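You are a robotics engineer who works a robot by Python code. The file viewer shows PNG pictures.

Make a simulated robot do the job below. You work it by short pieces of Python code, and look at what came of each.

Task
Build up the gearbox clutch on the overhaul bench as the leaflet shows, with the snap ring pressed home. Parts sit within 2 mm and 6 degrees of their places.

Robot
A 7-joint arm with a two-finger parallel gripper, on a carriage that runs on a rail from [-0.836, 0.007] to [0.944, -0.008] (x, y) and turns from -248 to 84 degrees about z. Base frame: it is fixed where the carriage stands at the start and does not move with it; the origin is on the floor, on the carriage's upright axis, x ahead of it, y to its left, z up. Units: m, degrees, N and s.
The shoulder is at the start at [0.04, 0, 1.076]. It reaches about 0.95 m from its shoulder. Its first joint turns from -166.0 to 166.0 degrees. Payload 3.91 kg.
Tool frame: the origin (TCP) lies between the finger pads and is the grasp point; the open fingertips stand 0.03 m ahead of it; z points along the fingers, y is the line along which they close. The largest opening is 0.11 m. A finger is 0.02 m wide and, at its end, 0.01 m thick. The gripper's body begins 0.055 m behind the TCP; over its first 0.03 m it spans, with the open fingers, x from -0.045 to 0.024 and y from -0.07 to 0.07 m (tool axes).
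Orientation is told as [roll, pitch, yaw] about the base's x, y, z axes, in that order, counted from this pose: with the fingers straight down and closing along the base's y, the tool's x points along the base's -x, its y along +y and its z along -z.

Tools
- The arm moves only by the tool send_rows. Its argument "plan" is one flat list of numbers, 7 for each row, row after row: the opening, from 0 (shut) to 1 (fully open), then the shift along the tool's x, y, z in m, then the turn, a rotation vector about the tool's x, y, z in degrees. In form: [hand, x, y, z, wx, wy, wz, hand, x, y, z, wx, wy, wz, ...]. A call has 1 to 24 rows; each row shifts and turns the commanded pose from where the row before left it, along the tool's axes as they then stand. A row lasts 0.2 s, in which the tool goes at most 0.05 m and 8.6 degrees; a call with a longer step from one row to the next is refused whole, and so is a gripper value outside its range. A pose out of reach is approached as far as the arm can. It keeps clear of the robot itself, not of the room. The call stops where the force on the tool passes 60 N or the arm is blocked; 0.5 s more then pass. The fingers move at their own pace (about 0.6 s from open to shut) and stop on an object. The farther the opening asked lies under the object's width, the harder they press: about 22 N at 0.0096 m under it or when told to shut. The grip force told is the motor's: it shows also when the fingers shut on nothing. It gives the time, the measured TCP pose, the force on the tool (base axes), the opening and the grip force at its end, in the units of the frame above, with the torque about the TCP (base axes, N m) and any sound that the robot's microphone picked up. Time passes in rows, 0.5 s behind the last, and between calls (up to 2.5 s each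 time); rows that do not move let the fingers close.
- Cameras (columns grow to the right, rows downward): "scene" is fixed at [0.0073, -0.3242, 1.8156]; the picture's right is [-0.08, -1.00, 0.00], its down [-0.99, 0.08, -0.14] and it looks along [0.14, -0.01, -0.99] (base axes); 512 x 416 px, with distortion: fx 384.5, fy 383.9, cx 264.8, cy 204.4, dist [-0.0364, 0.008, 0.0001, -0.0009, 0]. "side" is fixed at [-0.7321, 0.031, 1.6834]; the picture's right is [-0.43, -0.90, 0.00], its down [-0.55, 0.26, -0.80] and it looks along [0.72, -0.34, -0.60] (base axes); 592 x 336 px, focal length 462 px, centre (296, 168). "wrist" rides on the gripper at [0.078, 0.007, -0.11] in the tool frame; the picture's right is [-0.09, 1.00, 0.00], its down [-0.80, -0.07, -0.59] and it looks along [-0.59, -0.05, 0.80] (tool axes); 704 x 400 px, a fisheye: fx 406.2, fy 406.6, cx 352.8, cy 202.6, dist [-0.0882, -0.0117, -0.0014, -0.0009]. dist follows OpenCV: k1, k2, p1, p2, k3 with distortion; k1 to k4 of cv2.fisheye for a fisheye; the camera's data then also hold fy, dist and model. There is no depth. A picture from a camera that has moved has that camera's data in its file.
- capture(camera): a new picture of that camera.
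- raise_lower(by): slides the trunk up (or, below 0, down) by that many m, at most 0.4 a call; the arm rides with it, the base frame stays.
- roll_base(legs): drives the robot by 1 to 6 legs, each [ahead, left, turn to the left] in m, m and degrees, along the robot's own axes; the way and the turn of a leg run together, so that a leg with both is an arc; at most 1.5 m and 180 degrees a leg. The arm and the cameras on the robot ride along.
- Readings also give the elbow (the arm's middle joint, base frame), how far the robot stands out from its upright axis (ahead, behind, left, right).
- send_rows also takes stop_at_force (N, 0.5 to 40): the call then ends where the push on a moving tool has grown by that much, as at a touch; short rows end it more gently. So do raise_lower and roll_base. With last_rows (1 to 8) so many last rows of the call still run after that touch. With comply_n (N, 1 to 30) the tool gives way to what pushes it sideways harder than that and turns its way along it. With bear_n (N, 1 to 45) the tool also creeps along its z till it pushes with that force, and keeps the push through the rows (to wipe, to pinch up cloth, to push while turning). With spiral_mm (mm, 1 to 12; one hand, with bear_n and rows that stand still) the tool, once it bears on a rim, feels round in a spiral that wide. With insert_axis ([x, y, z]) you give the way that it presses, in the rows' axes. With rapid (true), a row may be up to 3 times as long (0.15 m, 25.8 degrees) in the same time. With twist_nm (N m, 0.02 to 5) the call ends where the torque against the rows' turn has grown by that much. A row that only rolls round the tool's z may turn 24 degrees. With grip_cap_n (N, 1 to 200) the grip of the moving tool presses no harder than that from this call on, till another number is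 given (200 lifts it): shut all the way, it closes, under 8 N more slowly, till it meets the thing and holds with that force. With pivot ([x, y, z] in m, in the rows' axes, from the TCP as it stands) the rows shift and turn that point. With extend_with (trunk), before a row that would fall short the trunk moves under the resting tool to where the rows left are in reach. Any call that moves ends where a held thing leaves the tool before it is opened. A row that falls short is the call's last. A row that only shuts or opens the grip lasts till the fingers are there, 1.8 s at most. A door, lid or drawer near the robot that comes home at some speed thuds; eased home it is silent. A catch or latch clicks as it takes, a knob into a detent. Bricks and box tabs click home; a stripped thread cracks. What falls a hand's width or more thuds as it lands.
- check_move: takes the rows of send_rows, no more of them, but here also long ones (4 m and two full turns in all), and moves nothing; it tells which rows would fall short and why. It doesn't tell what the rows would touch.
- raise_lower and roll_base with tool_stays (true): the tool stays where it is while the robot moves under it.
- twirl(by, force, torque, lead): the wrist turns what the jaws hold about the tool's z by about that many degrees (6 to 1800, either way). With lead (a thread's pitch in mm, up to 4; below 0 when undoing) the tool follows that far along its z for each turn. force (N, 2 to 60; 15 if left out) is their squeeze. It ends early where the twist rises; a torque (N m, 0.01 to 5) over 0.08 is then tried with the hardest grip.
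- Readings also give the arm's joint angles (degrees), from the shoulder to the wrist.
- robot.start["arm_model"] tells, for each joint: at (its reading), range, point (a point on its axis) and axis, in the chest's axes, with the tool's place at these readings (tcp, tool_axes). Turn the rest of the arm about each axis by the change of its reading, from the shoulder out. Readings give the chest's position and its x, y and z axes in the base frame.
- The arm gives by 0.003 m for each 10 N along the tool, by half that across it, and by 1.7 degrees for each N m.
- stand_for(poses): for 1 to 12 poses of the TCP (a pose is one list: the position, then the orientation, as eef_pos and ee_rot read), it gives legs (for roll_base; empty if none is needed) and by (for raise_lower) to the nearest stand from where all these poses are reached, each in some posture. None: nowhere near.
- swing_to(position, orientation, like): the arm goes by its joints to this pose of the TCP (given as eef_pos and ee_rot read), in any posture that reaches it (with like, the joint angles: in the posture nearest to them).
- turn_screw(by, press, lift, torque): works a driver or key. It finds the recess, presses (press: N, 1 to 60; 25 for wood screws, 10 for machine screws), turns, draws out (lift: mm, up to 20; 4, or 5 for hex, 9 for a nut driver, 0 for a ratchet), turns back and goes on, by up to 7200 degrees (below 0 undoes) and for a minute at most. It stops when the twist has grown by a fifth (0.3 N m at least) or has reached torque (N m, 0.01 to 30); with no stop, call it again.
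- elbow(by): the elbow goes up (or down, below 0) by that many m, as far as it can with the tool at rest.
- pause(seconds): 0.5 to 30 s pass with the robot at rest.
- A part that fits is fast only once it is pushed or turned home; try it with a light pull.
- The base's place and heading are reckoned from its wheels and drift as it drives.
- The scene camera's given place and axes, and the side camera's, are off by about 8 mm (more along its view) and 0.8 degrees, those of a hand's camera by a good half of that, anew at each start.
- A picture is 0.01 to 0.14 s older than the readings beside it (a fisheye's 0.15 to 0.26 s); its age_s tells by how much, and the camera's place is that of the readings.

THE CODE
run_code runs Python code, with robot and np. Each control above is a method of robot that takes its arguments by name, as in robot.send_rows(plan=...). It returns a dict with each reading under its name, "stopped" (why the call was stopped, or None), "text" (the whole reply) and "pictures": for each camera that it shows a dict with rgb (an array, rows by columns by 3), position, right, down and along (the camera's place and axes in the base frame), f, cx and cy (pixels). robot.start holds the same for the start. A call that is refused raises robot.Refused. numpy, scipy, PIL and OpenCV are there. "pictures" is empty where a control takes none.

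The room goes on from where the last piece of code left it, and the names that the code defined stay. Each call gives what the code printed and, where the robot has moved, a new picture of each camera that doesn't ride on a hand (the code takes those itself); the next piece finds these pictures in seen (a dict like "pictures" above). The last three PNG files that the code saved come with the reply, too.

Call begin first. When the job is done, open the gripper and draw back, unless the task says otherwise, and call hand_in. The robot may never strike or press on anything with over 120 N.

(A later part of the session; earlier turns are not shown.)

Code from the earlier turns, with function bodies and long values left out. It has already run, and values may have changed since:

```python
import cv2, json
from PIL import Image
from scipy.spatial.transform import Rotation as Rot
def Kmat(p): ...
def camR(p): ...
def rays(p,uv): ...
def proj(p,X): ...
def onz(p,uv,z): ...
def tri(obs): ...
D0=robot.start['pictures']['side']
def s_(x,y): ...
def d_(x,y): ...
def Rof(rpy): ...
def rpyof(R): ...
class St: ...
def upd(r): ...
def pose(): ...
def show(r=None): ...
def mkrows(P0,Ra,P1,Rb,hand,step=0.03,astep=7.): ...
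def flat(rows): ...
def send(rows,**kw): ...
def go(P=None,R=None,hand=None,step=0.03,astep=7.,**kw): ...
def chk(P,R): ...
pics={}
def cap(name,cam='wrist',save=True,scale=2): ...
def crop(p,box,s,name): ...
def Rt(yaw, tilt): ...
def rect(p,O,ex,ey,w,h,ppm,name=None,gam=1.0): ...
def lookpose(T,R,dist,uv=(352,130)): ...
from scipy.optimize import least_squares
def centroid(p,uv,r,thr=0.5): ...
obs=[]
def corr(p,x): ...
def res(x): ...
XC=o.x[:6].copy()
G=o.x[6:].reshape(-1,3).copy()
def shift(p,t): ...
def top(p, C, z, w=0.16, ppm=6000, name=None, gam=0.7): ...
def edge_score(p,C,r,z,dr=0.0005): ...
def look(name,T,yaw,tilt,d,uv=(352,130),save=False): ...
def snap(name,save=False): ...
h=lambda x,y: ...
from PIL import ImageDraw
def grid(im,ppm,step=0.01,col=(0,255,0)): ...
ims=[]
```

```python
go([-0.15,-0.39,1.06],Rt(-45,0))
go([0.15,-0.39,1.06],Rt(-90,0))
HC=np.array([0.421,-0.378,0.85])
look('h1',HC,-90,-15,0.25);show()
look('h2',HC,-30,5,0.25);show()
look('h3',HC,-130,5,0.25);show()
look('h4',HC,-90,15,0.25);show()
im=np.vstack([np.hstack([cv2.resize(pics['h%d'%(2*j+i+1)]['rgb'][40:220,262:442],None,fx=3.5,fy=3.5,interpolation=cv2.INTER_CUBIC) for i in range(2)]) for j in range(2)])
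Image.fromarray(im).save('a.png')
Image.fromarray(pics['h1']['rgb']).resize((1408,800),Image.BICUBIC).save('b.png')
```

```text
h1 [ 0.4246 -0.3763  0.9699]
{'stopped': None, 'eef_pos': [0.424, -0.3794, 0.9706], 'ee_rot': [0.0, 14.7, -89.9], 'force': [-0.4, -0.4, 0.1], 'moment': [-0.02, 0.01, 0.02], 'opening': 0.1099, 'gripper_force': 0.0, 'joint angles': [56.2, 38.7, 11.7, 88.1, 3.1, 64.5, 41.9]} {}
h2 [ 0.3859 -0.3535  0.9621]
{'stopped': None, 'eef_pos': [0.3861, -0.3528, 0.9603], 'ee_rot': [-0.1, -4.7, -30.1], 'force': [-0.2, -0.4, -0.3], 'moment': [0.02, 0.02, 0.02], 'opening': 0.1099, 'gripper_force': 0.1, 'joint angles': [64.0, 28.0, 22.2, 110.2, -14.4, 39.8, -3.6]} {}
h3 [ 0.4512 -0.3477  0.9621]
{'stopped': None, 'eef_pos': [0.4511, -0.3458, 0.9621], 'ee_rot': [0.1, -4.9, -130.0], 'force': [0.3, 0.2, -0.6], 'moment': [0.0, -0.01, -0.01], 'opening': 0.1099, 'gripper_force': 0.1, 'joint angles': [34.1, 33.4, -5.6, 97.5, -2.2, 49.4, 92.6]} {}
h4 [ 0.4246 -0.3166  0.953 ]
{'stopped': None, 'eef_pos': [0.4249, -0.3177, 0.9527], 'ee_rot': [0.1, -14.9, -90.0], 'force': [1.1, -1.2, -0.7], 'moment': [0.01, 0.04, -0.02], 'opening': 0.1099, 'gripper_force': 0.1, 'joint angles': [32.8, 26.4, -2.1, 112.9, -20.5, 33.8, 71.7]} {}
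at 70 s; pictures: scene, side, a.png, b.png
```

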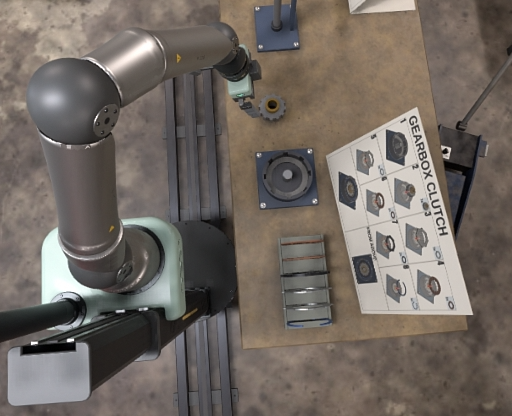

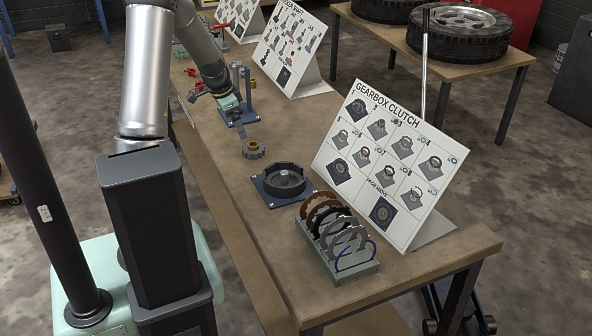

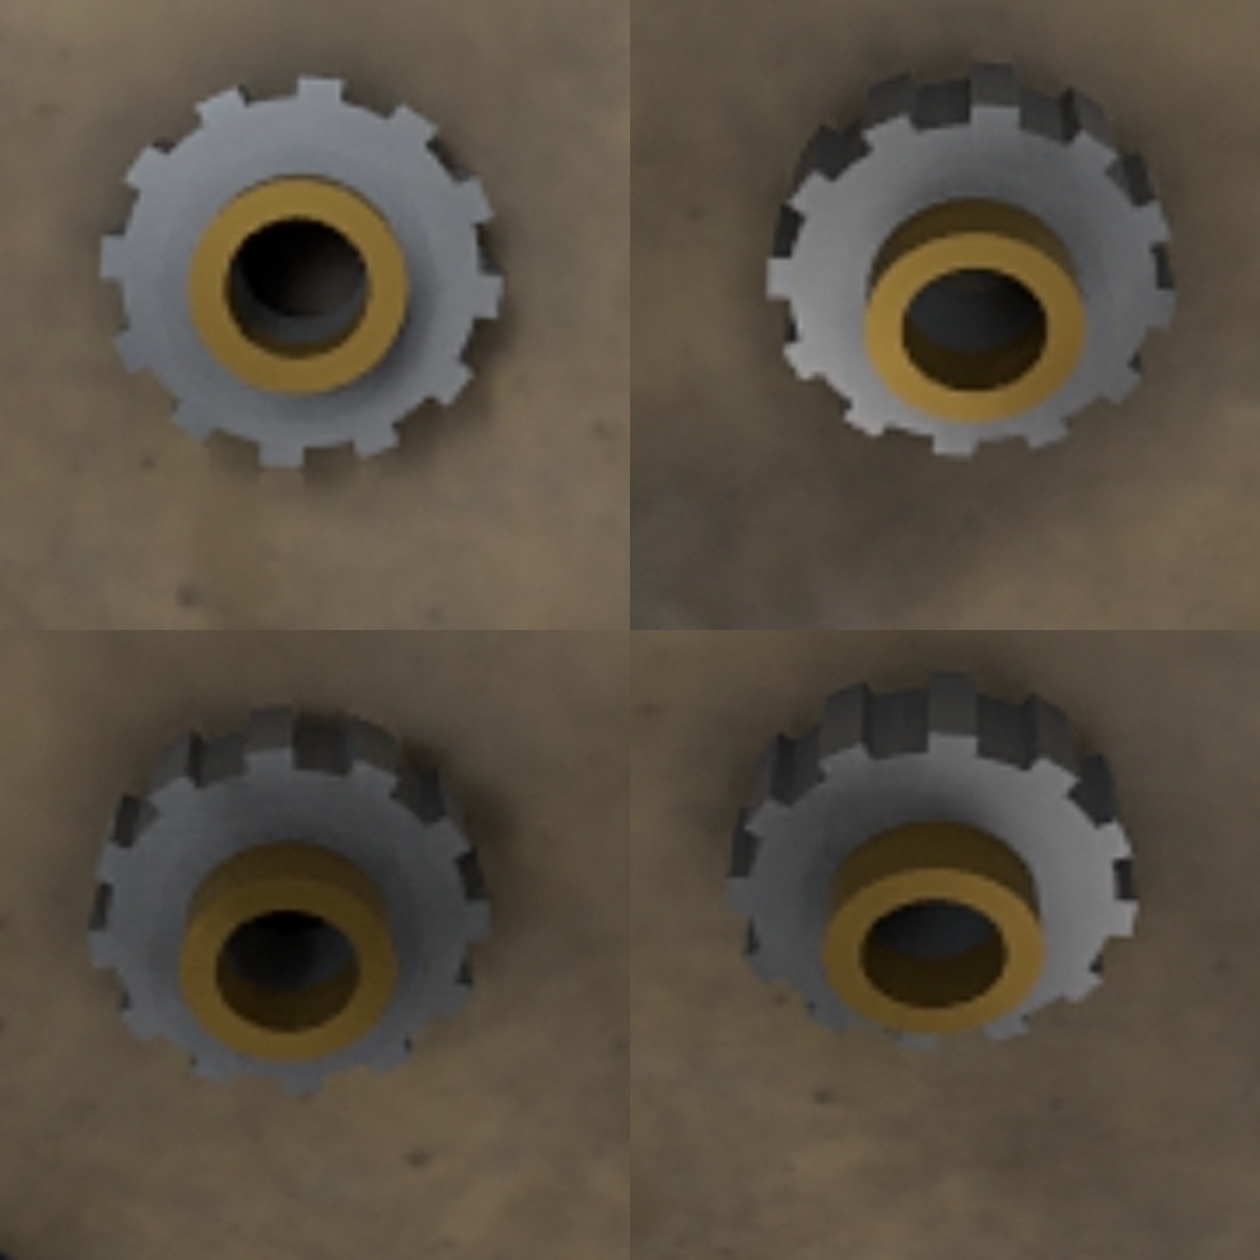

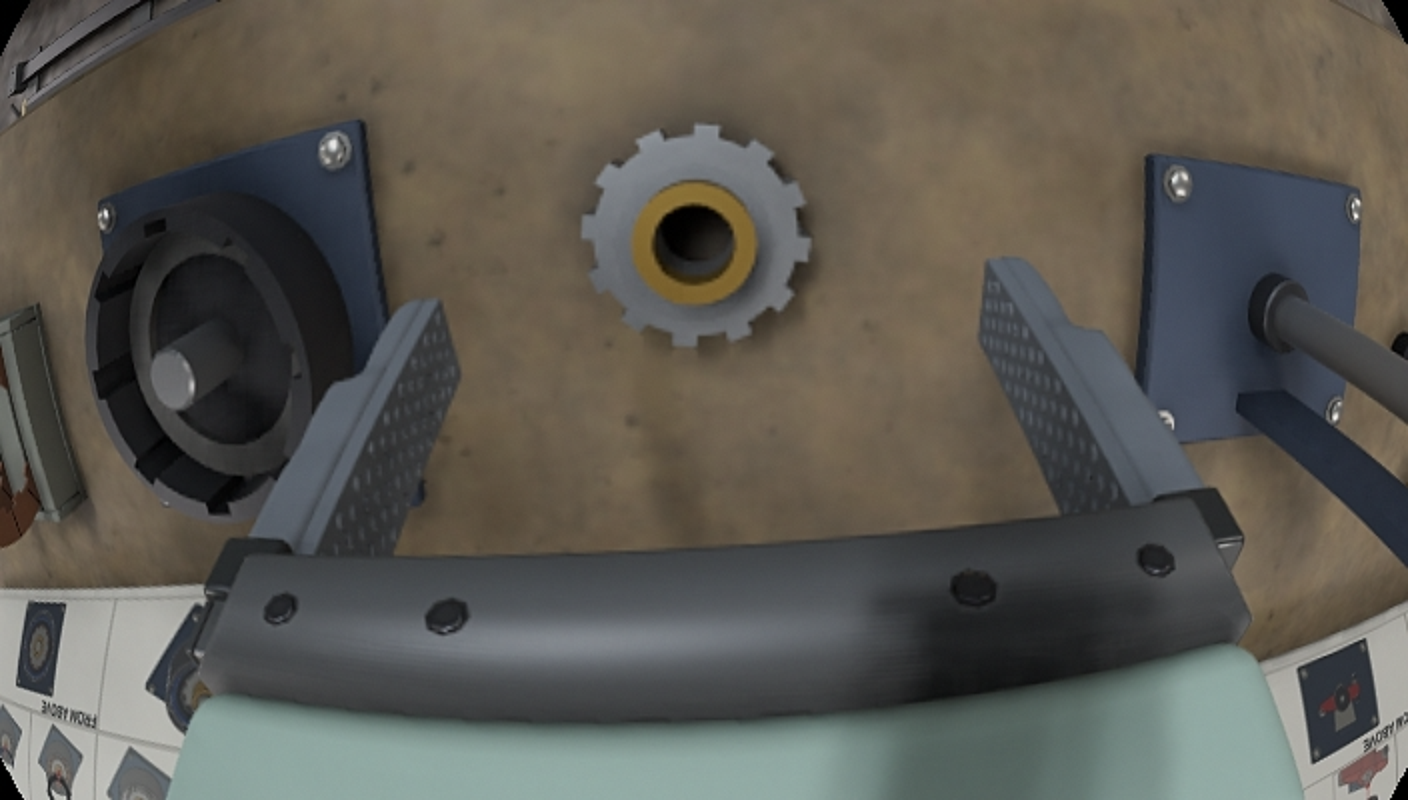

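```python
hh=lambda x,y:(262+((x%630)+.5)/3.5-.5,40+((y%630)+.5)/3.5-.5)
H=[pics['h%d'%i] for i in (1,2,3,4)]
X,e=tri(list(zip(H,[hh(298,286),hh(975,328),hh(288,973),hh(934,951)])));print('boss',X,e);HC=X
print('tooth top',*tri([(H[0],hh(322,78)),(H[3],hh(952,736))]))
print('tooth bottom',onz(H[3],hh(953,672),0.82))
ims=[grid(top(H[0],HC,z,0.1,6000),6000) for z in (HC[2],0.846)]
Image.fromarray(np.hstack(ims)).save('a.png')
go([0.42,-0.31,0.93],Rt(-90,0),hand=0.0);show()
snap('f0',save=True)
go([0.42,-0.31,0.865],Rt(-90,0));show()
r=go([0.42,-0.31,0.84],step=0.002,stop_at_force=3);print(r['text'])
```

```text
boss [ 0.4183 -0.3712  0.8537] [array([-0.3, -0.8]), array([-0.8,  0.8]), array([ 0.2, -1.1]), array([-0.7,  0.5])]
tooth top [ 0.425  -0.3349  0.8397] [array([-0.2,  0. ]), array([ 0.2, -0. ])]
tooth bottom [[ 0.4256 -0.3334  0.82  ]]
{'stopped': None, 'eef_pos': [0.4197, -0.3095, 0.9316], 'ee_rot': [0.0, 0.2, -89.9], 'force': [0.3, -0.8, -0.8], 'moment': [-0.01, -0.01, 0.03], 'opening': 0.0002, 'gripper_force': 15.0, 'joint angles': [45.5, 30.7, 7.8, 108.7, -5.8, 40.9, 55.6]} {}
{'stopped': None, 'eef_pos': [0.4228, -0.3088, 0.8724], 'ee_rot': [0.3, -0.6, -89.9], 'force': [2.7, -0.4, 15.7], 'moment': [-0.09, -0.1, 0.02], 'opening': 0.0002, 'gripper_force': 15.7, 'joint angles': [43.4, 37.5, 5.8, 109.1, -6.9, 33.2, 56.9]} {}
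STOP stopped in row 1: the force on the tool changed by as much as was asked; the commanded pose now lies on the row's line, as far along as the tool got
time_s: 73.2
eef_pos: [0.4229, -0.3088, 0.8724]
ee_rot: [0.4, -0.6, -89.8]
force: [-0.2, -0.8, 0.0]
moment: [-0.02, -0.02, -0.01]
opening: 0.0002
gripper_force: 15.3
joint angles: [43.4, 37.2, 5.8, 109.4, -6.9, 32.9, 56.8]
elbow: [0.2309, -0.1768, 1.3564]
joints allow a turn about the tool's z of: [170.0, -270.0]
trunk travel left (down, up): [-0.521, 0.069]
robot x, y, heading: [-0.0021, 0.0009, 0.0]
stands out: [1.155, 1.047, 0.22, 0.364]
chest position: [0.0004, 0.0006, 1.076]
chest axes: [[1.0, -0.0001, 0.0], [0.0001, 1.0, 0.0], [0.0, 0.0, 1.0]]
stopped in row 1: the force on the tool changed by as much as was asked; the commanded pose now lies on the row's line, as far along as the tool got
at 73 s; pictures: scene, side, a.png, f0.png
```

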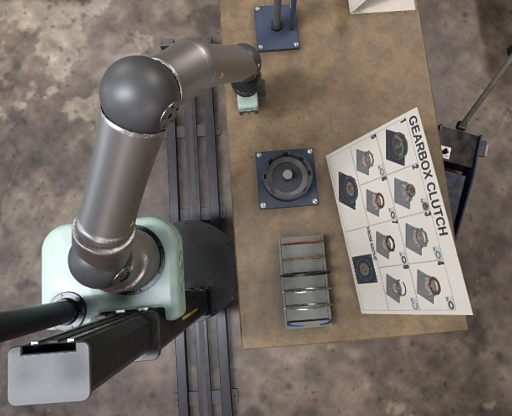

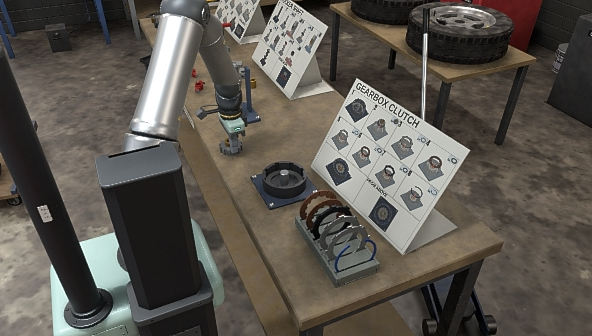

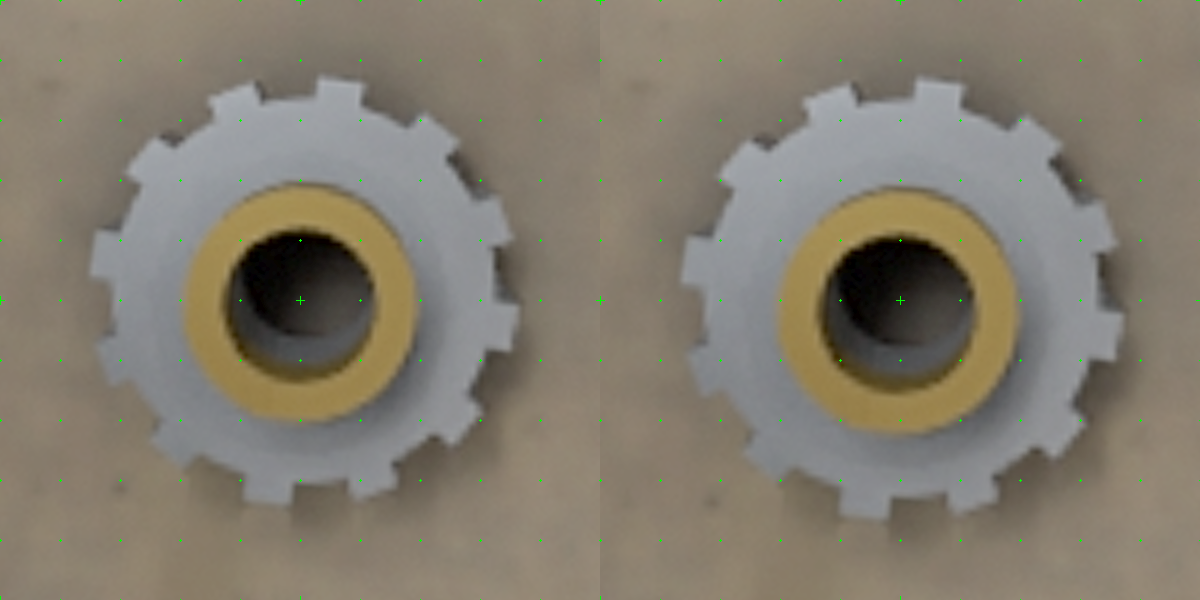

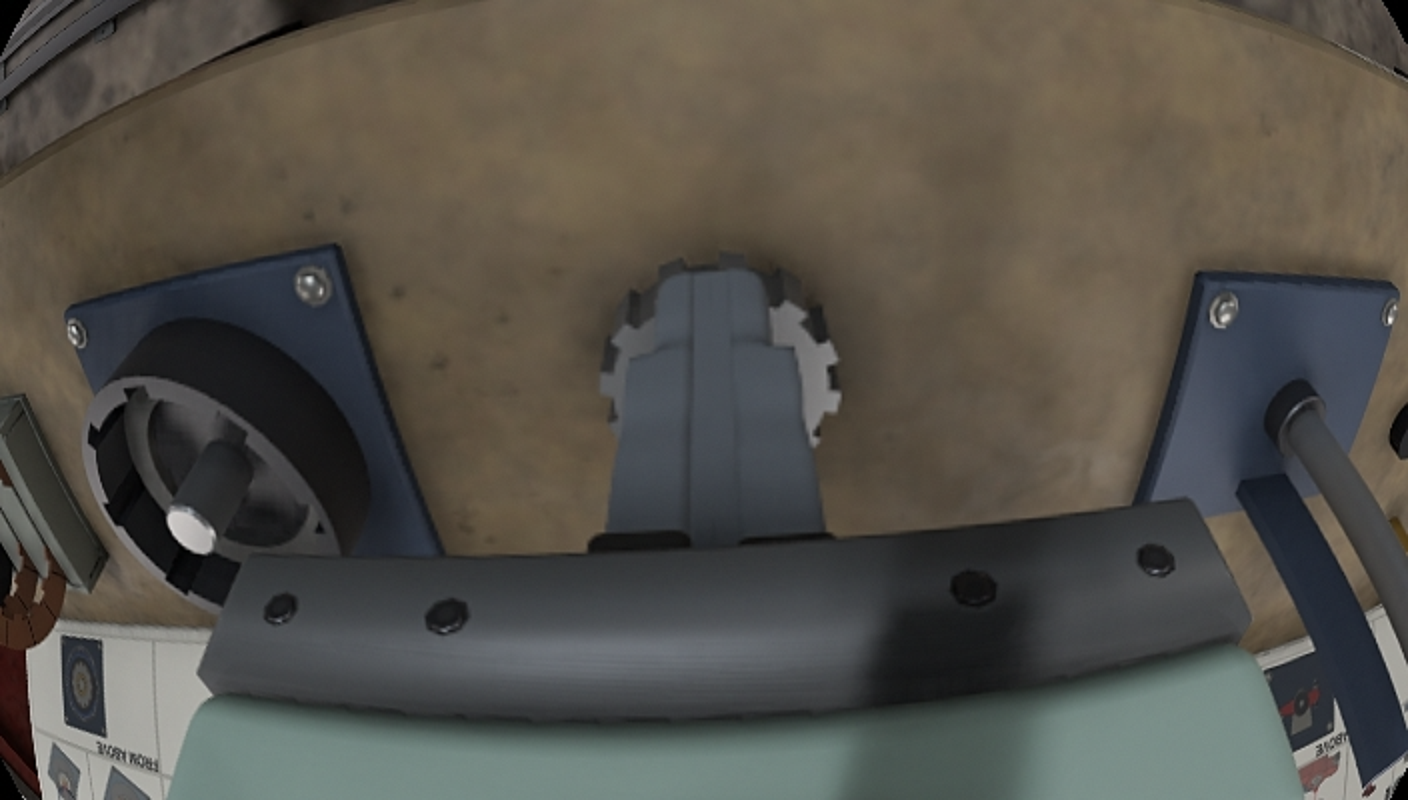

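```python
p=snap('f1',save=False)
go([0.42,-0.31,0.90],Rt(-90,0));show()
q=pics['h1'];P,R=q['tcp']
def toolcam(q0):
    q=dict(q0);q['position']=CT0.copy();q['right'],q['down'],q['along']=CR0.T;return q
allp=[pics['d%d'%i] for i in range(8)]
CT0=np.mean([p['tcp'][1].T@(p['position']-p['tcp'][0]) for p in allp],0)
CR0=Rot.from_matrix([p['tcp'][1].T@camR(p) for p in allp]).mean().as_matrix()
print(CT0,CR0)
tc=corr(toolcam(pics['h1']),XC)
pts=[[sx*0.01,sy*0.055,0.03] for sy in(-1,1) for sx in (1,-1)]
print(proj(tc,pts)*2, proj(toolcam(pics['h1']),pts)*2)
print(proj(tc,[[0.01,0,0.03],[0.01,0,0.05]])*2)
crop(pics['h1'],(130,120,260,290),6,'a');crop(pics['h1'],(470,110,600,280),6,'b')
Image.fromarray(pics['f1']['rgb']).resize((1408,800),Image.BICUBIC).save('c.png')
```

```text
{'stopped': None, 'eef_pos': [0.4163, -0.3082, 0.9004], 'ee_rot': [0.1, -0.3, -90.3], 'force': [-0.1, -0.5, -0.7], 'moment': [-0.02, 0.01, -0.02], 'opening': 0.0002, 'gripper_force': 14.8, 'joint angles': [44.3, 33.6, 6.1, 110.0, -5.9, 36.4, 55.8]} {}
[ 0.0778  0.0068 -0.1099] [[-0.0877 -0.8008 -0.5924]
 [ 0.9962 -0.0703 -0.0523]
 [ 0.0003 -0.5947  0.8039]]
[[448.2915 292.2657]
 [469.0691 370.7933]
 [975.6425 256.7615]
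 [967.7833 338.8374]] [[432.7533 284.5028]
 [455.6727 365.4553]
 [978.2642 241.8436]
 [971.1314 327.5104]]
[[709.4084 268.4794]
 [709.1097 228.352 ]]
at 74 s; pictures: scene, side, a.png, b.png, c.png
```

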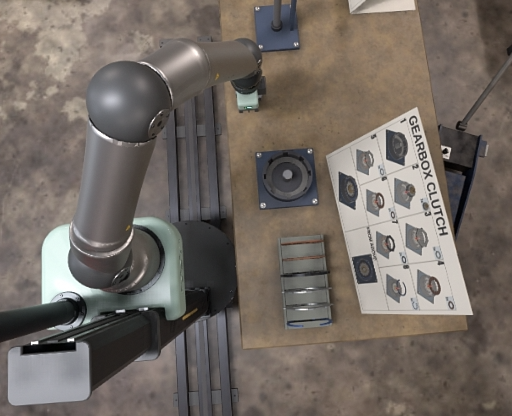

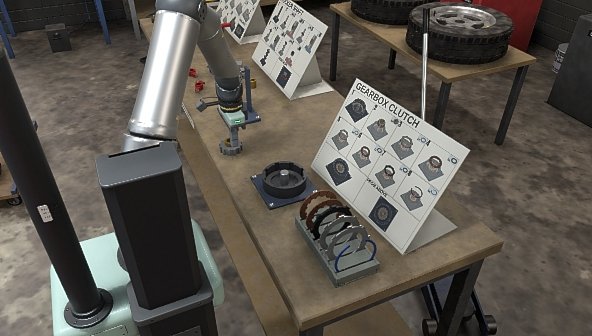

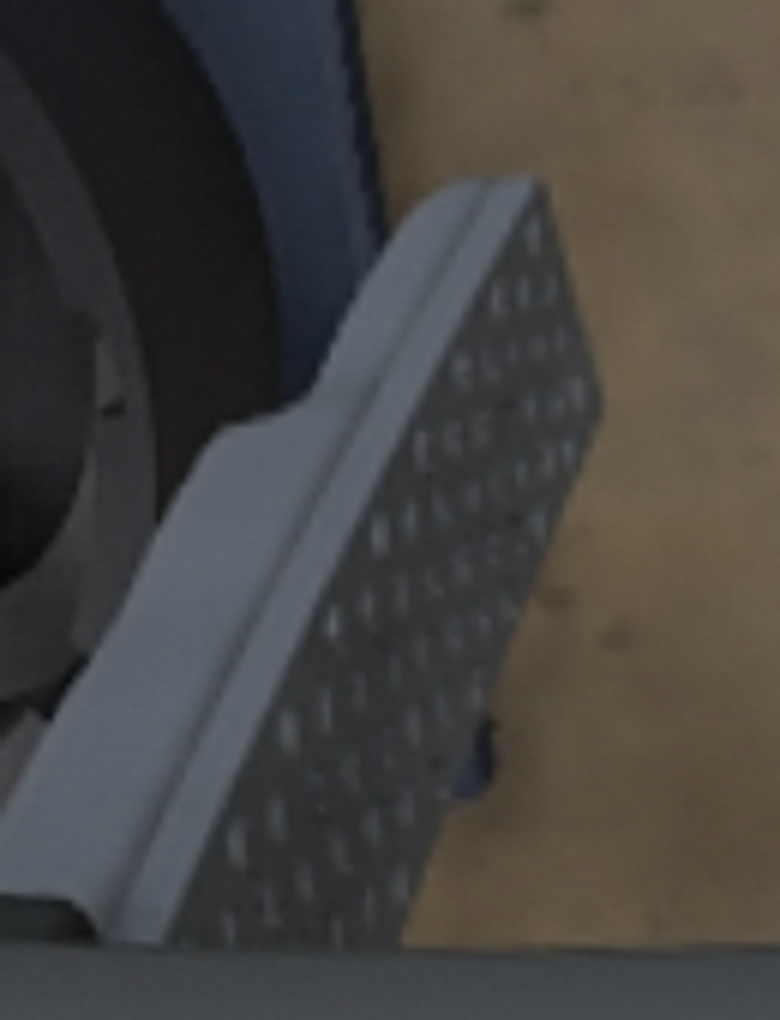

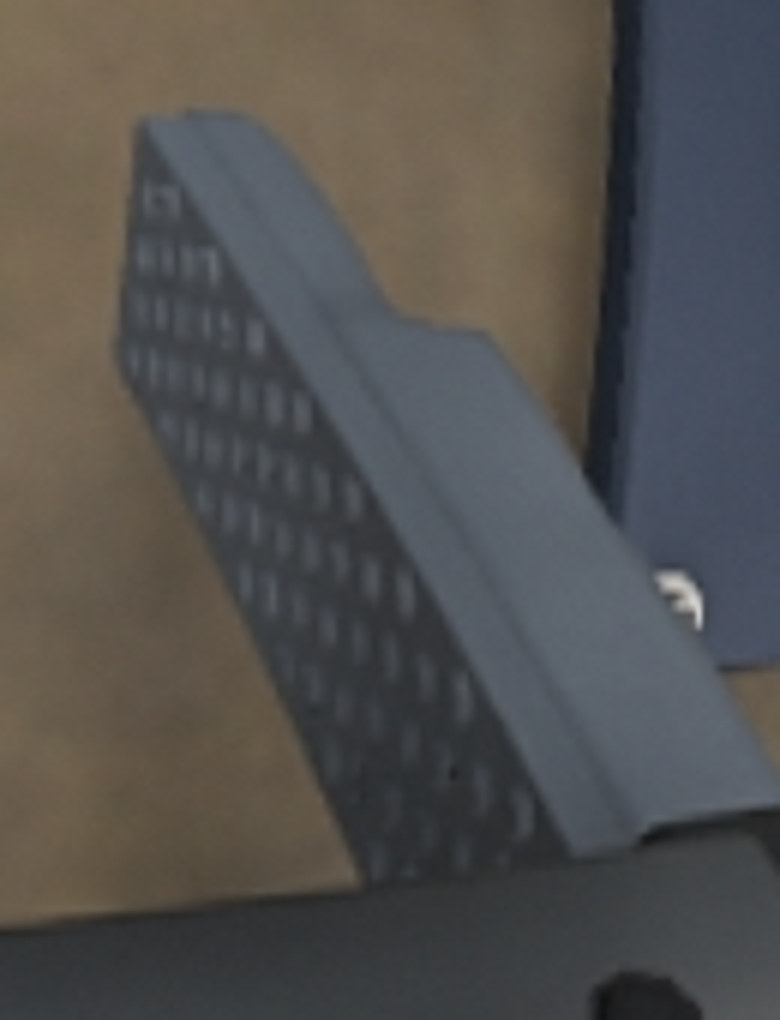

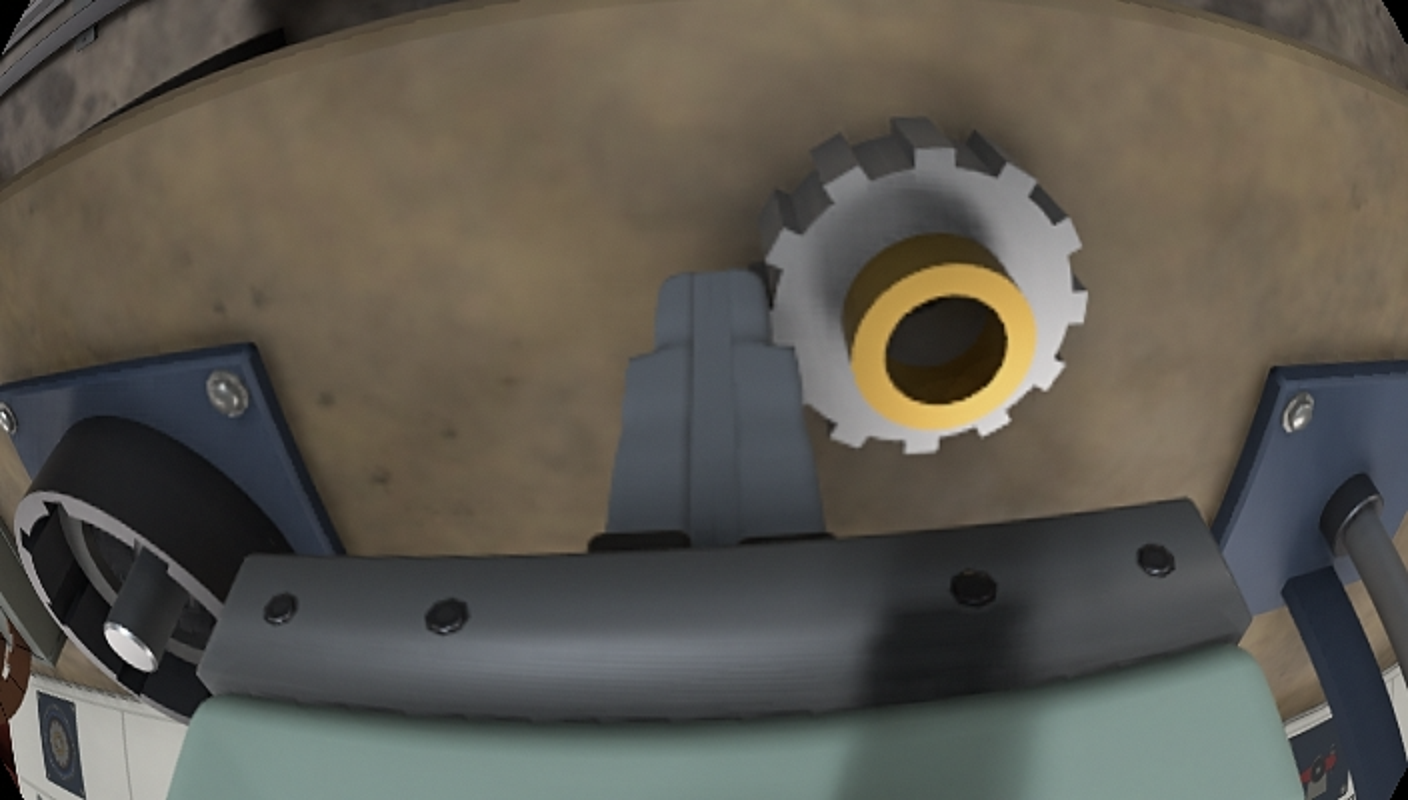

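```python
print('f0 tooth top',onz(pics['f0'],[h(600,383),h(841,402)],0.84), 'tooth bottom',onz(pics['f0'],h(731,252),0.82))
print('f1 boss',onz(pics['f1'],h(945,348),0.8537))
print('f1 bolt',onz(pics['f1'],h(228,394),0.832),'f0 bolt',onz(pics['f0'],h(312,286),0.832))
print(pics['f0']['tcp'][0],pics['f1']['tcp'][0],pics['f0']['position'],pics['f1']['position'])
go([0.42,-0.31,0.97],Rt(-90,0),hand=1.0);show()
snap('f2',save=True)
print(proj(D0,[[0.418,-0.371,0.85],[0.42,-0.31,0.87]]))
crop(seen['side'],(180,90,300,200),8,'a')
```

```text
f0 tooth top [[ 0.3821 -0.3668  0.84  ]
 [ 0.4569 -0.3799  0.84  ]] tooth bottom [[ 0.4252 -0.335   0.82  ]]
f1 boss [[ 0.4691 -0.3135  0.8537]]
f1 bolt [[ 0.2883 -0.3262  0.832 ]] f0 bolt [[ 0.2886 -0.3253  0.832 ]]
[ 0.4189 -0.3102  0.9302] [ 0.4232 -0.3089  0.8725] [ 0.4255 -0.2277  1.0458] [ 0.4281 -0.2274  0.9857]
{'stopped': None, 'eef_pos': [0.4219, -0.3139, 0.9688], 'ee_rot': [-0.1, 0.1, -89.9], 'force': [0.7, 0.7, 0.0], 'moment': [-0.03, 0.02, 0.0], 'opening': 0.1095, 'gripper_force': 0.1, 'joint angles': [44.6, 27.7, 6.6, 106.3, -4.2, 46.3, 54.0]} {}
[[256.1204 146.5063]
 [237.2614 145.6191]]
at 76 s; pictures: scene, side, f2.png, a.png
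```

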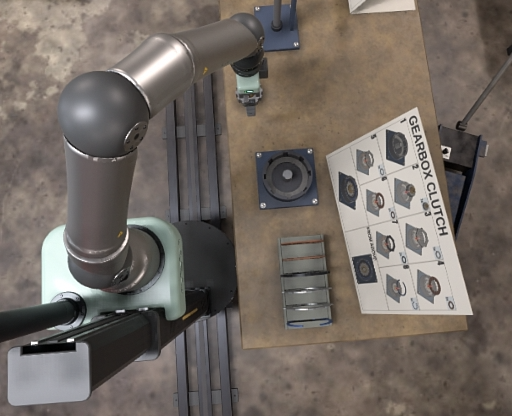

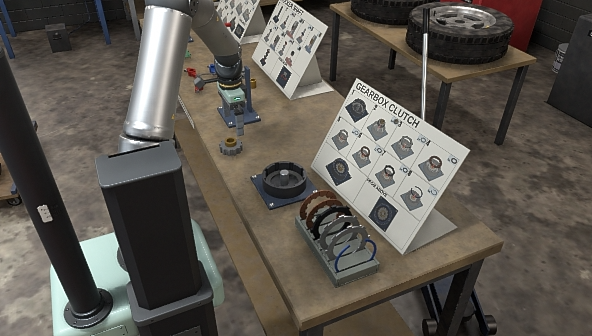

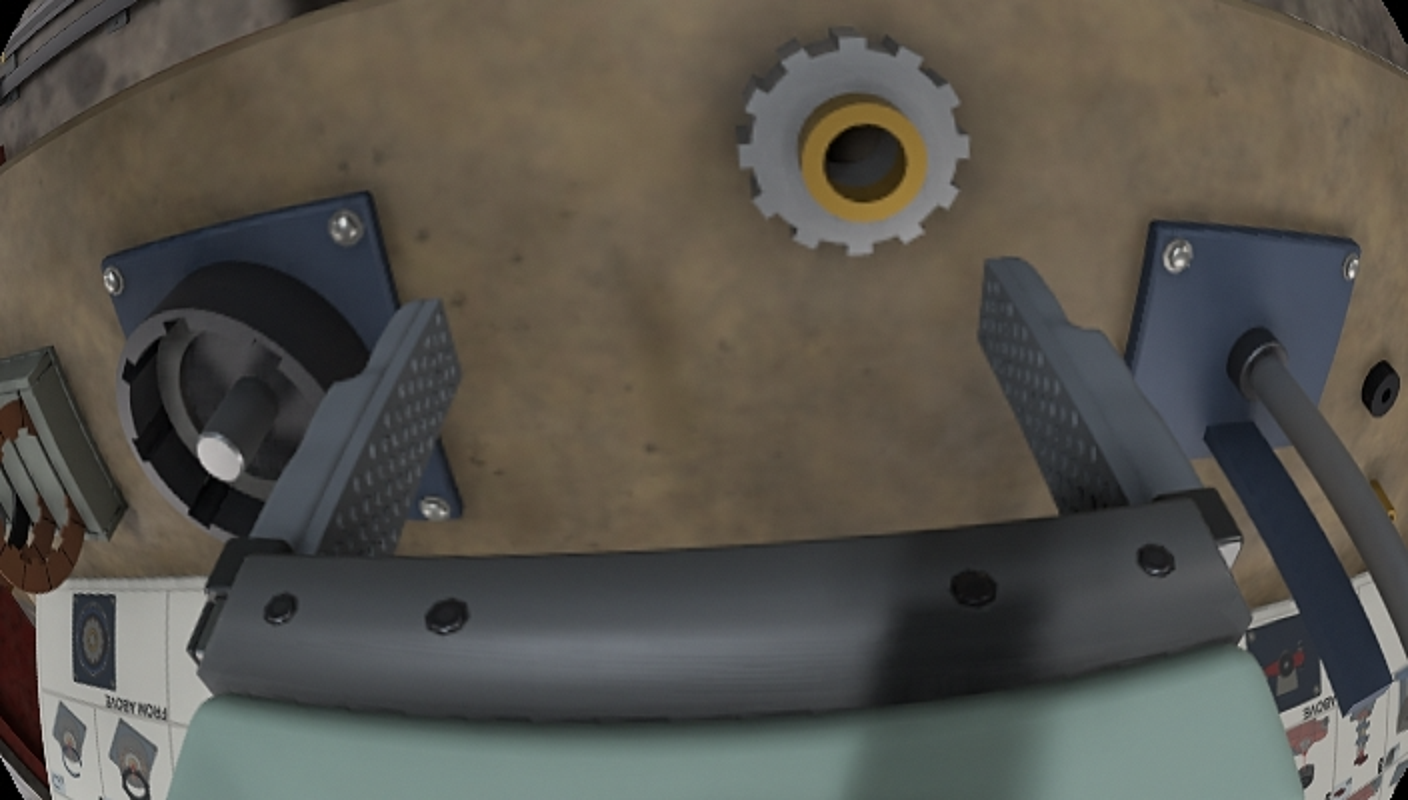

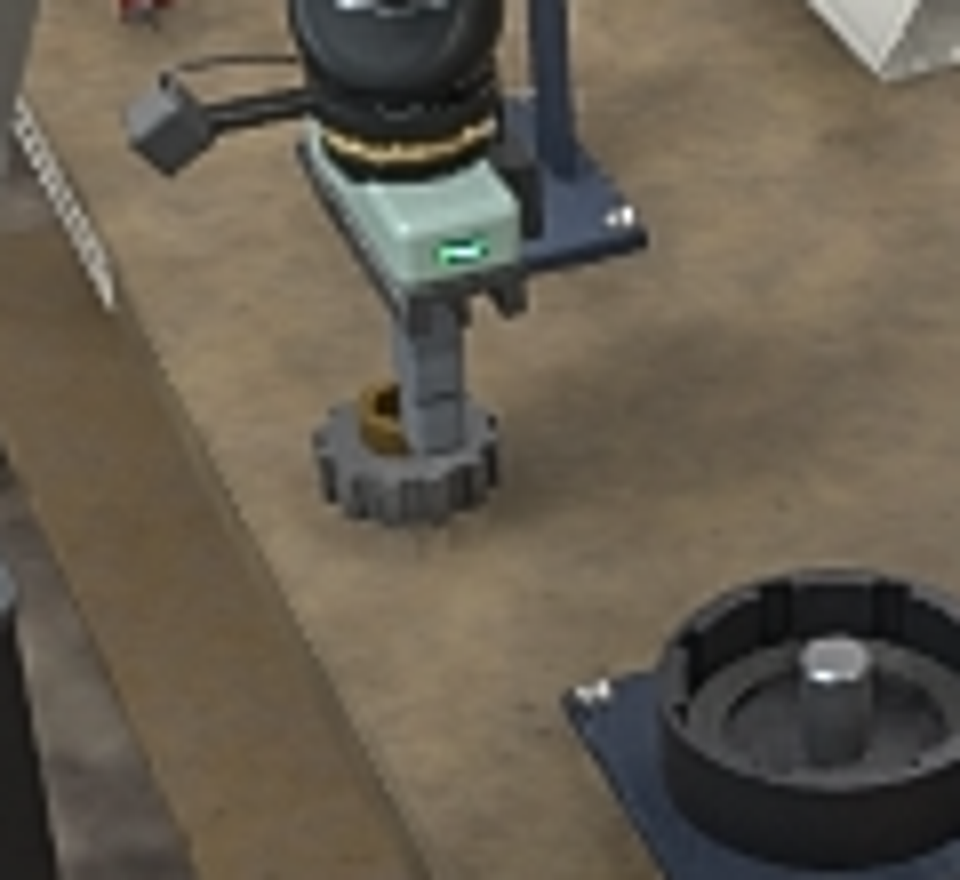

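```python
go([0.39,-0.40,0.95],Rt(-90,0),hand=0.0)
snap('f3',save=True)
r=go([0.39,-0.40,0.87],step=0.01,stop_at_force=4);show()
if not r['stopped']:
    r=go([0.39,-0.40,0.84],step=0.0015,stop_at_force=3);show()
    upd(robot.pause(seconds=0.5));show()
go([0.39,-0.40,0.96],Rt(-90,0))
go(hand=1.0)
HC=np.array([0.469,-0.3135,0.85])
look('h1',HC,-90,-15,0.25,save=True);show()
```

```text
{'stopped': None, 'eef_pos': [0.3884, -0.4012, 0.872], 'ee_rot': [-0.3, 0.2, -89.9], 'force': [0.0, 0.3, 0.0], 'moment': [-0.02, -0.01, -0.01], 'opening': 0.0001, 'gripper_force': 17.6, 'joint angles': [52.7, 41.5, 5.0, 100.3, -5.3, 38.7, 45.1]} {}
STOP stopped in row 18: the force on the tool changed by as much as was asked; the commanded pose now lies on the row's line, as far along as the tool got
{'stopped': "stopped in row 18: the force on the tool changed by as much as was asked; the commanded pose now lies on the row's line, as far along as the tool got", 'eef_pos': [0.39, -0.4022, 0.8501], 'ee_rot': [-0.3, 0.2, -89.9], 'force': [1.1, -0.2, 0.1], 'moment': [0.03, 0.04, 0.01], 'opening': 0.0001, 'gripper_force': 17.0, 'joint angles': [52.3, 43.9, 4.5, 100.1, -5.3, 36.4, 45.1]} {}
{'stopped': None, 'eef_pos': [0.39, -0.4022, 0.8501], 'ee_rot': [-0.3, 0.2, -89.9], 'force': [-0.3, -0.5, 0.4], 'moment': [-0.03, 0.01, 0.01], 'opening': 0.0001, 'gripper_force': 17.2, 'joint angles': [52.3, 43.9, 4.5, 100.1, -5.3, 36.4, 45.1]} {}
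h1 [ 0.4726 -0.3118  0.9699]
{'stopped': None, 'eef_pos': [0.4724, -0.313, 0.9669], 'ee_rot': [-0.1, 14.7, -90.2], 'force': [0.5, -0.3, 0.1], 'moment': [-0.02, 0.01, 0.03], 'opening': 0.1098, 'gripper_force': 0.1, 'joint angles': [48.4, 37.4, 12.0, 91.0, 4.8, 61.5, 49.2]} {}
at 90 s; pictures: scene, side, f3.png, h1.png
```

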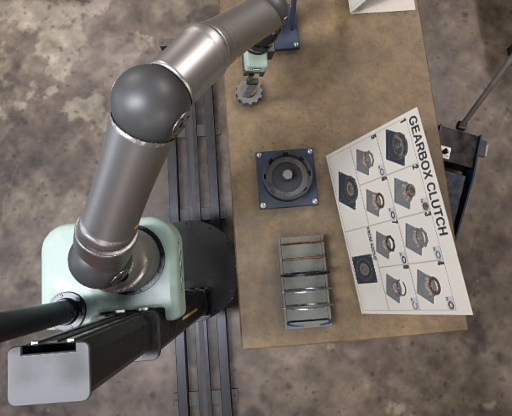

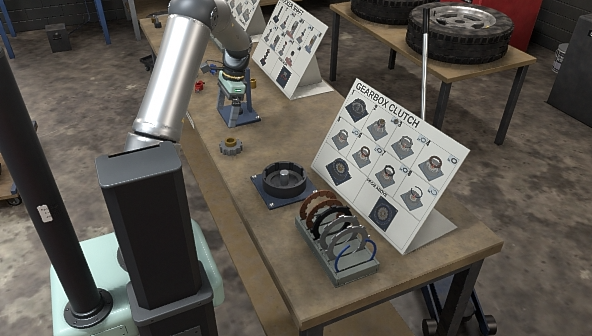

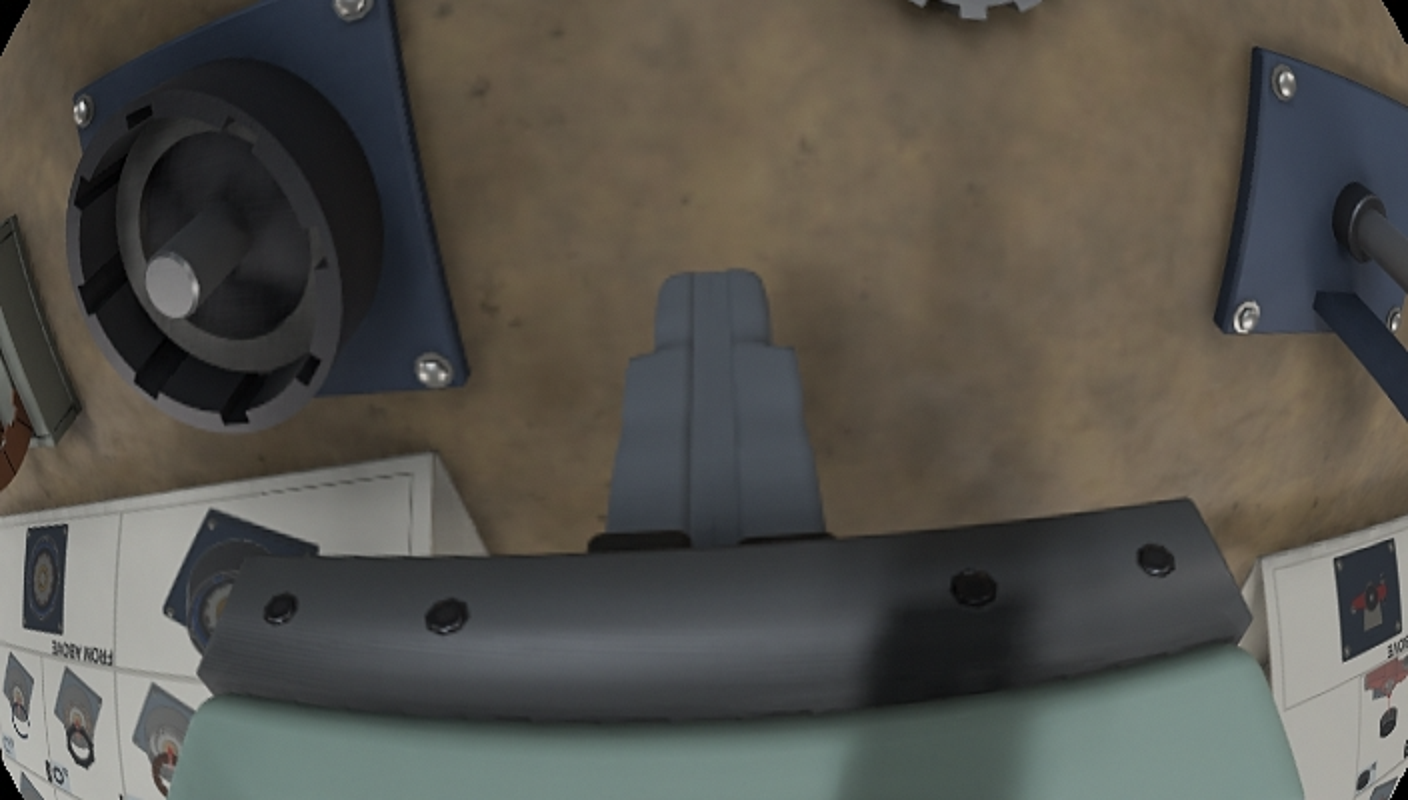

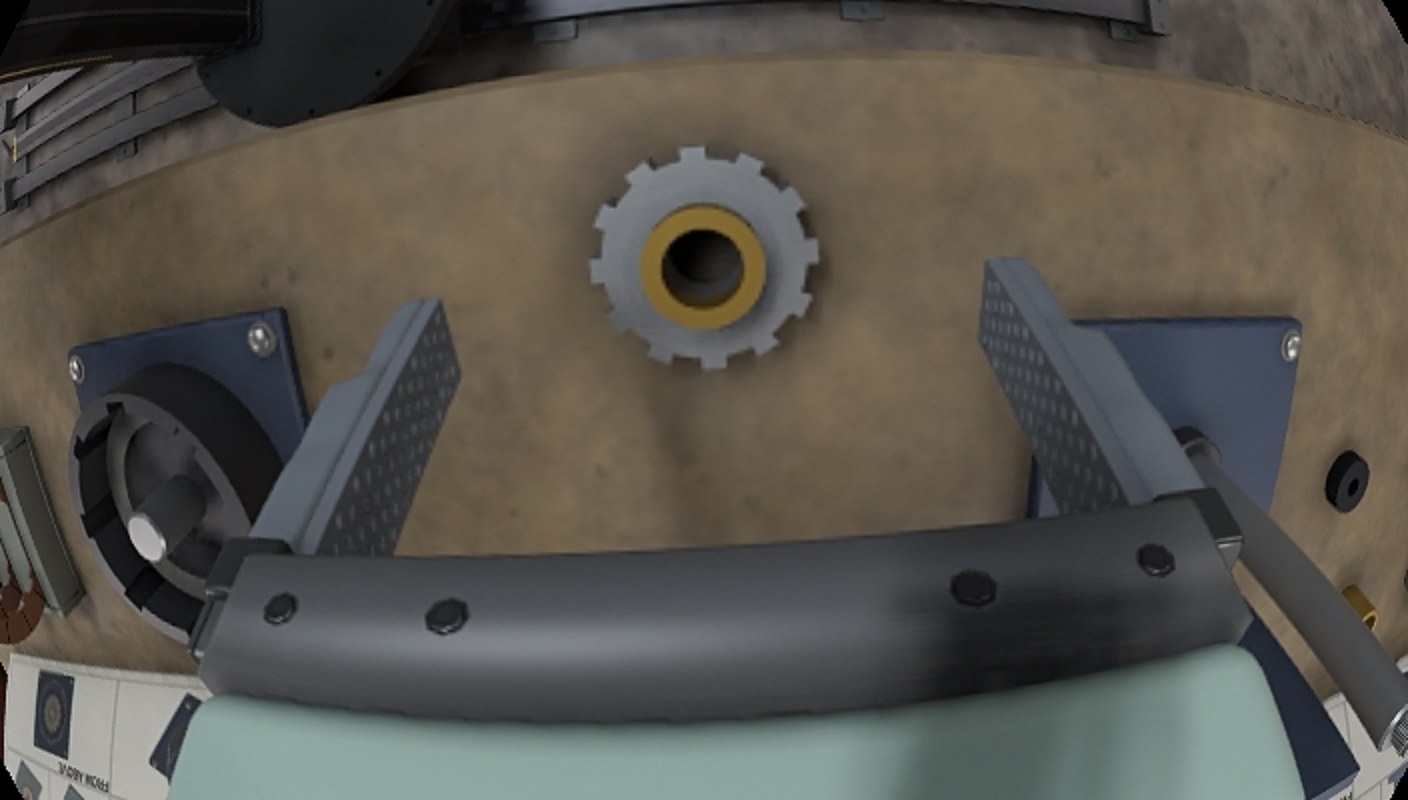

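```python
def hp(im):
    g=im.astype(np.float32).mean(2);g=np.log(g+5);return cv2.GaussianBlur(g,(0,0),2.5)-cv2.GaussianBlur(g,(0,0),12)
names=['f0','f1','f2','f3','h1','h2','h3','h4']
ims=[]
for n in names:
    im=top(pics[n],[0.345,-0.345],0.82,0.08,4000,gam=0.7)
    ims.append(grid(im,4000))
Image.fromarray(np.vstack([np.hstack(ims[:4]),np.hstack(ims[4:])])).save('a.png')
def speck(p,X,z=0.82):
    im=top(p,X,z,0.016,8000,gam=1);g=im.astype(np.float32).mean(2);g=cv2.GaussianBlur(g,(0,0),6)-cv2.GaussianBlur(g,(0,0),16)
    g[:24]=0;g[-24:]=0;g[:,:24]=0;g[:,-24:]=0
    y,x=np.unravel_index(g.argmin(),g.shape);return proj(p,[X[0]+(x-64)/8000,X[1]-(y-64)/8000,z])[0]
for uv in [(326,399),(449,434),(380,478),(259,298)]:
    X=onz(pics['f1'],h(*uv),0.82)[0]
    ob=[(pics[n],speck(pics[n],X)) for n in names]
    print(X,*tri(ob))
```

```text
[ 0.3133 -0.3386  0.82  ] [ 0.3109 -0.3385  0.816 ] [array([-1.5, -2. ]), array([-0.8, -4.7]), array([-3. , -0.7]), array([-1.1,  2.2]), array([-0.2, -3. ]), array([-4.4, 12.9]), array([-1.8,  0.4]), array([-1.1,  0.1])]
[ 0.3482 -0.3531  0.82  ] [ 0.3495 -0.3504  0.821 ] [array([-0.6, -1.5]), array([-0.3, -2.7]), array([-1.9, -0.7]), array([0.6, 0.2]), array([0.7, 2.9]), array([1.1, 1.9]), array([-0.5,  0.1]), array([-0.1,  1. ])]
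[ 0.321  -0.3679  0.82  ] [ 0.3246 -0.3642  0.8242] [array([ 0.5, -1.5]), array([ 0.3, -1.4]), array([-0.7, -1.2]), array([ 2. , -1.8]), array([-2.3,  1.7]), array([-2.9,  2.2]), array([-1. , -0.5]), array([1.1, 1.3])]
[ 0.3028 -0.3045  0.82  ] [ 0.3006 -0.3027  0.8199] [array([-3.3, -2.2]), array([-3.1, -3.9]), array([-4.3, -1.2]), array([9. , 5.7]), array([-1.8, -4.7]), array([-3. , 11.3]), array([-2. ,  1.2]), array([-3.2,  0.7])]
at 90 s; pictures: a.png
```

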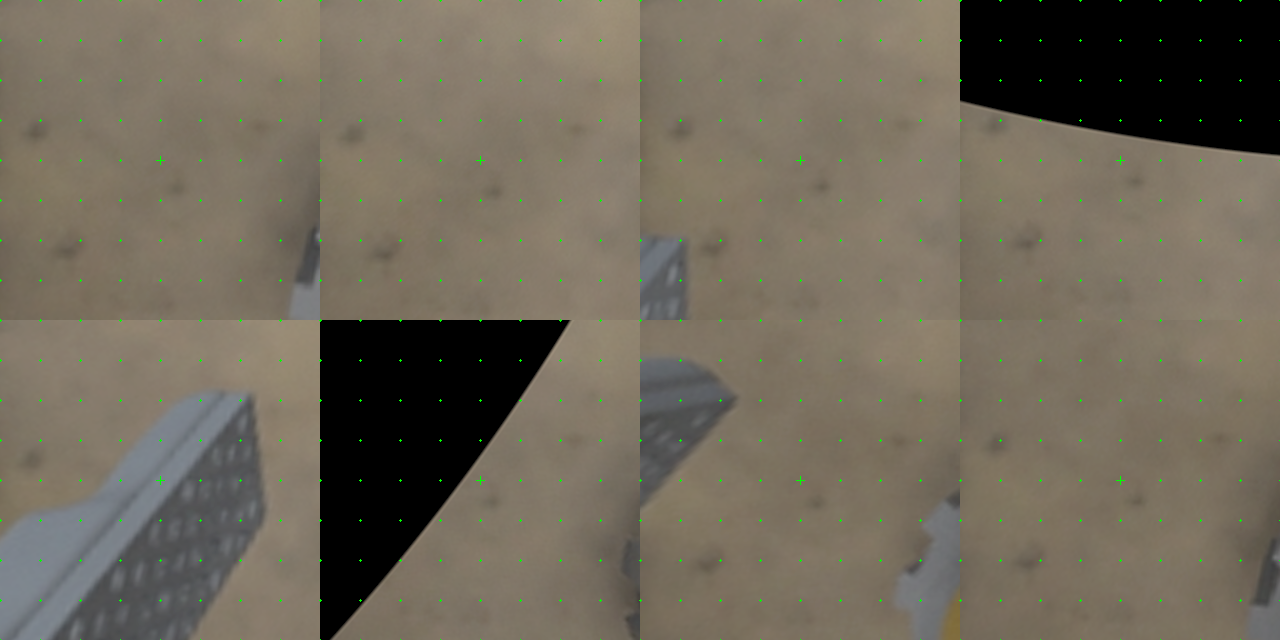

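```python
VV={'d%d'%i:corr(pics['d%d'%i],XC) for i in range(8)}
for n in names+['k2','k3']: VV[n]=pics[n]
OB=[('d%d'%i,j,c) for i,j,c in obs]
SP=[[0.314,-0.3375,0.82],[0.349,-0.352,0.82],[0.3215,-0.367,0.82],[0.37,-0.3365,0.82]]
val={0:['f0','f1','f2','f3','h1','h4'],1:['f0','f1','f2','f3','h2','h3','h4'],2:['f0','f1','f2','f3','h3','h4'],3:['f0','f1','f2','h2','h3','h4']}
for k,l in val.items():
    for n in l: OB.append((n,5+k,speck(VV[n],np.array(SP[k]))))
for n,j,uv in [('f0',0,(312,286)),('f0',1,(76,333)),('f1',0,(228,394)),('f2',0,(346,227)),('f2',1,(112,280)),('f2',3,(434,508)),('f3',3,(432,370)),('f3',1,(83,110)),('h1',0,(261,339)),('h1',1,(76,369)),
   ('k2',1,(1103,61)),('k2',0,(1289,98)),('k2',3,(1285,331)),('k2',2,(1104,330)),('k3',1,(1146,18)),('k3',2,(1099,268)),('k3',0,(1334,71))]:
    OB.append((n,j,np.array(h(*uv))))
FO=np.array([(219.6,148.8),(230,188),(493.5,129.3),(489,169)])
vn=list(VV)
def res2(x,wf=1.0):
    X=x[6:6+27].reshape(-1,3);T=x[35:].reshape(-1,6)
    Q={n:shift(corr(VV[n],x),T[i]) for i,n in enumerate(vn)}
    r=[(proj(Q[n],X[j])[0]-c)/0.5 for n,j,c in OB]
    fw,fz=x[33:35]
    r.append(wf*(proj(corr(tc,x),[[sx*fw,sy*0.055,fz] for sy in(-1,1) for sx in (1,-1)])-FO).ravel()/0.7)
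    r+= [(X[5:,2]-0.82)/0.0007,(T[:,:3]/0.0006).ravel(),(T[:,3:]/0.002).ravel(),(x[:3]+XC[:3])/0.005,(x[3:6]+XC[3:])/0.008,[(fw-0.01)/0.001,(fz-0.03)/0.002]]
    return np.concatenate(r)
for wf in (0,1):
    o2=least_squares(res2,np.r_[np.zeros(6),G.ravel(),np.ravel(SP),0.01,0.03,np.zeros(6*len(vn))],x_scale=0.001,args=(wf,),loss='soft_l1',f_scale=2)
    x=o2.x;print(wf,o2.cost,x[:3],np.degrees(x[3:6]),x[33:35]);print(x[6:33].reshape(-1,3)); print(x[35:].reshape(-1,6).std(0))
    print(proj(corr(tc,x),[[sx*x[33],sy*0.055,x[34]] for sy in(-1,1) for sx in (1,-1)])-FO)
```

```text
0 74.67072964117347 [ 0.0001 -0.0006  0.0035] [ 0.0379 -0.1197  0.4091] [0.01 0.03]
[[ 0.2901 -0.3244  0.8307]
 [ 0.1537 -0.3231  0.8305]
 [ 0.1523 -0.4593  0.8308]
 [ 0.2883 -0.4606  0.8316]
 [ 0.221  -0.3918  0.8727]
 [ 0.3166 -0.3359  0.8218]
 [ 0.3499 -0.3514  0.8194]
 [ 0.3228 -0.3668  0.8194]
 [ 0.3703 -0.336   0.8196]]
[0.0003 0.0003 0.0004 0.001  0.001  0.0006]
[[ 2.0476 -1.0406]
 [ 2.6873 -0.33  ]
 [-2.9034 -1.6155]
 [-2.2436  0.5695]]
1 79.19166259599777 [0.0002 0.0003 0.005 ] [ 0.2353 -0.14    0.4306] [0.0095 0.0284]
[[ 0.2901 -0.3249  0.8302]
 [ 0.1541 -0.3235  0.83  ]
 [ 0.1525 -0.4594  0.83  ]
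 [ 0.2883 -0.4608  0.8307]
 [ 0.2211 -0.392   0.8725]
 [ 0.3168 -0.3362  0.8217]
 [ 0.35   -0.3516  0.8194]
 [ 0.323  -0.3669  0.8192]
 [ 0.3704 -0.3363  0.8197]]
[0.0003 0.0003 0.0003 0.0009 0.001  0.0007]
[[ 0.2616  0.6631]
 [ 0.6011 -0.0289]
 [-0.7958 -0.3163]
 [-0.0608  0.4273]]
at 90 s; pictures: none, as the robot has not moved
```

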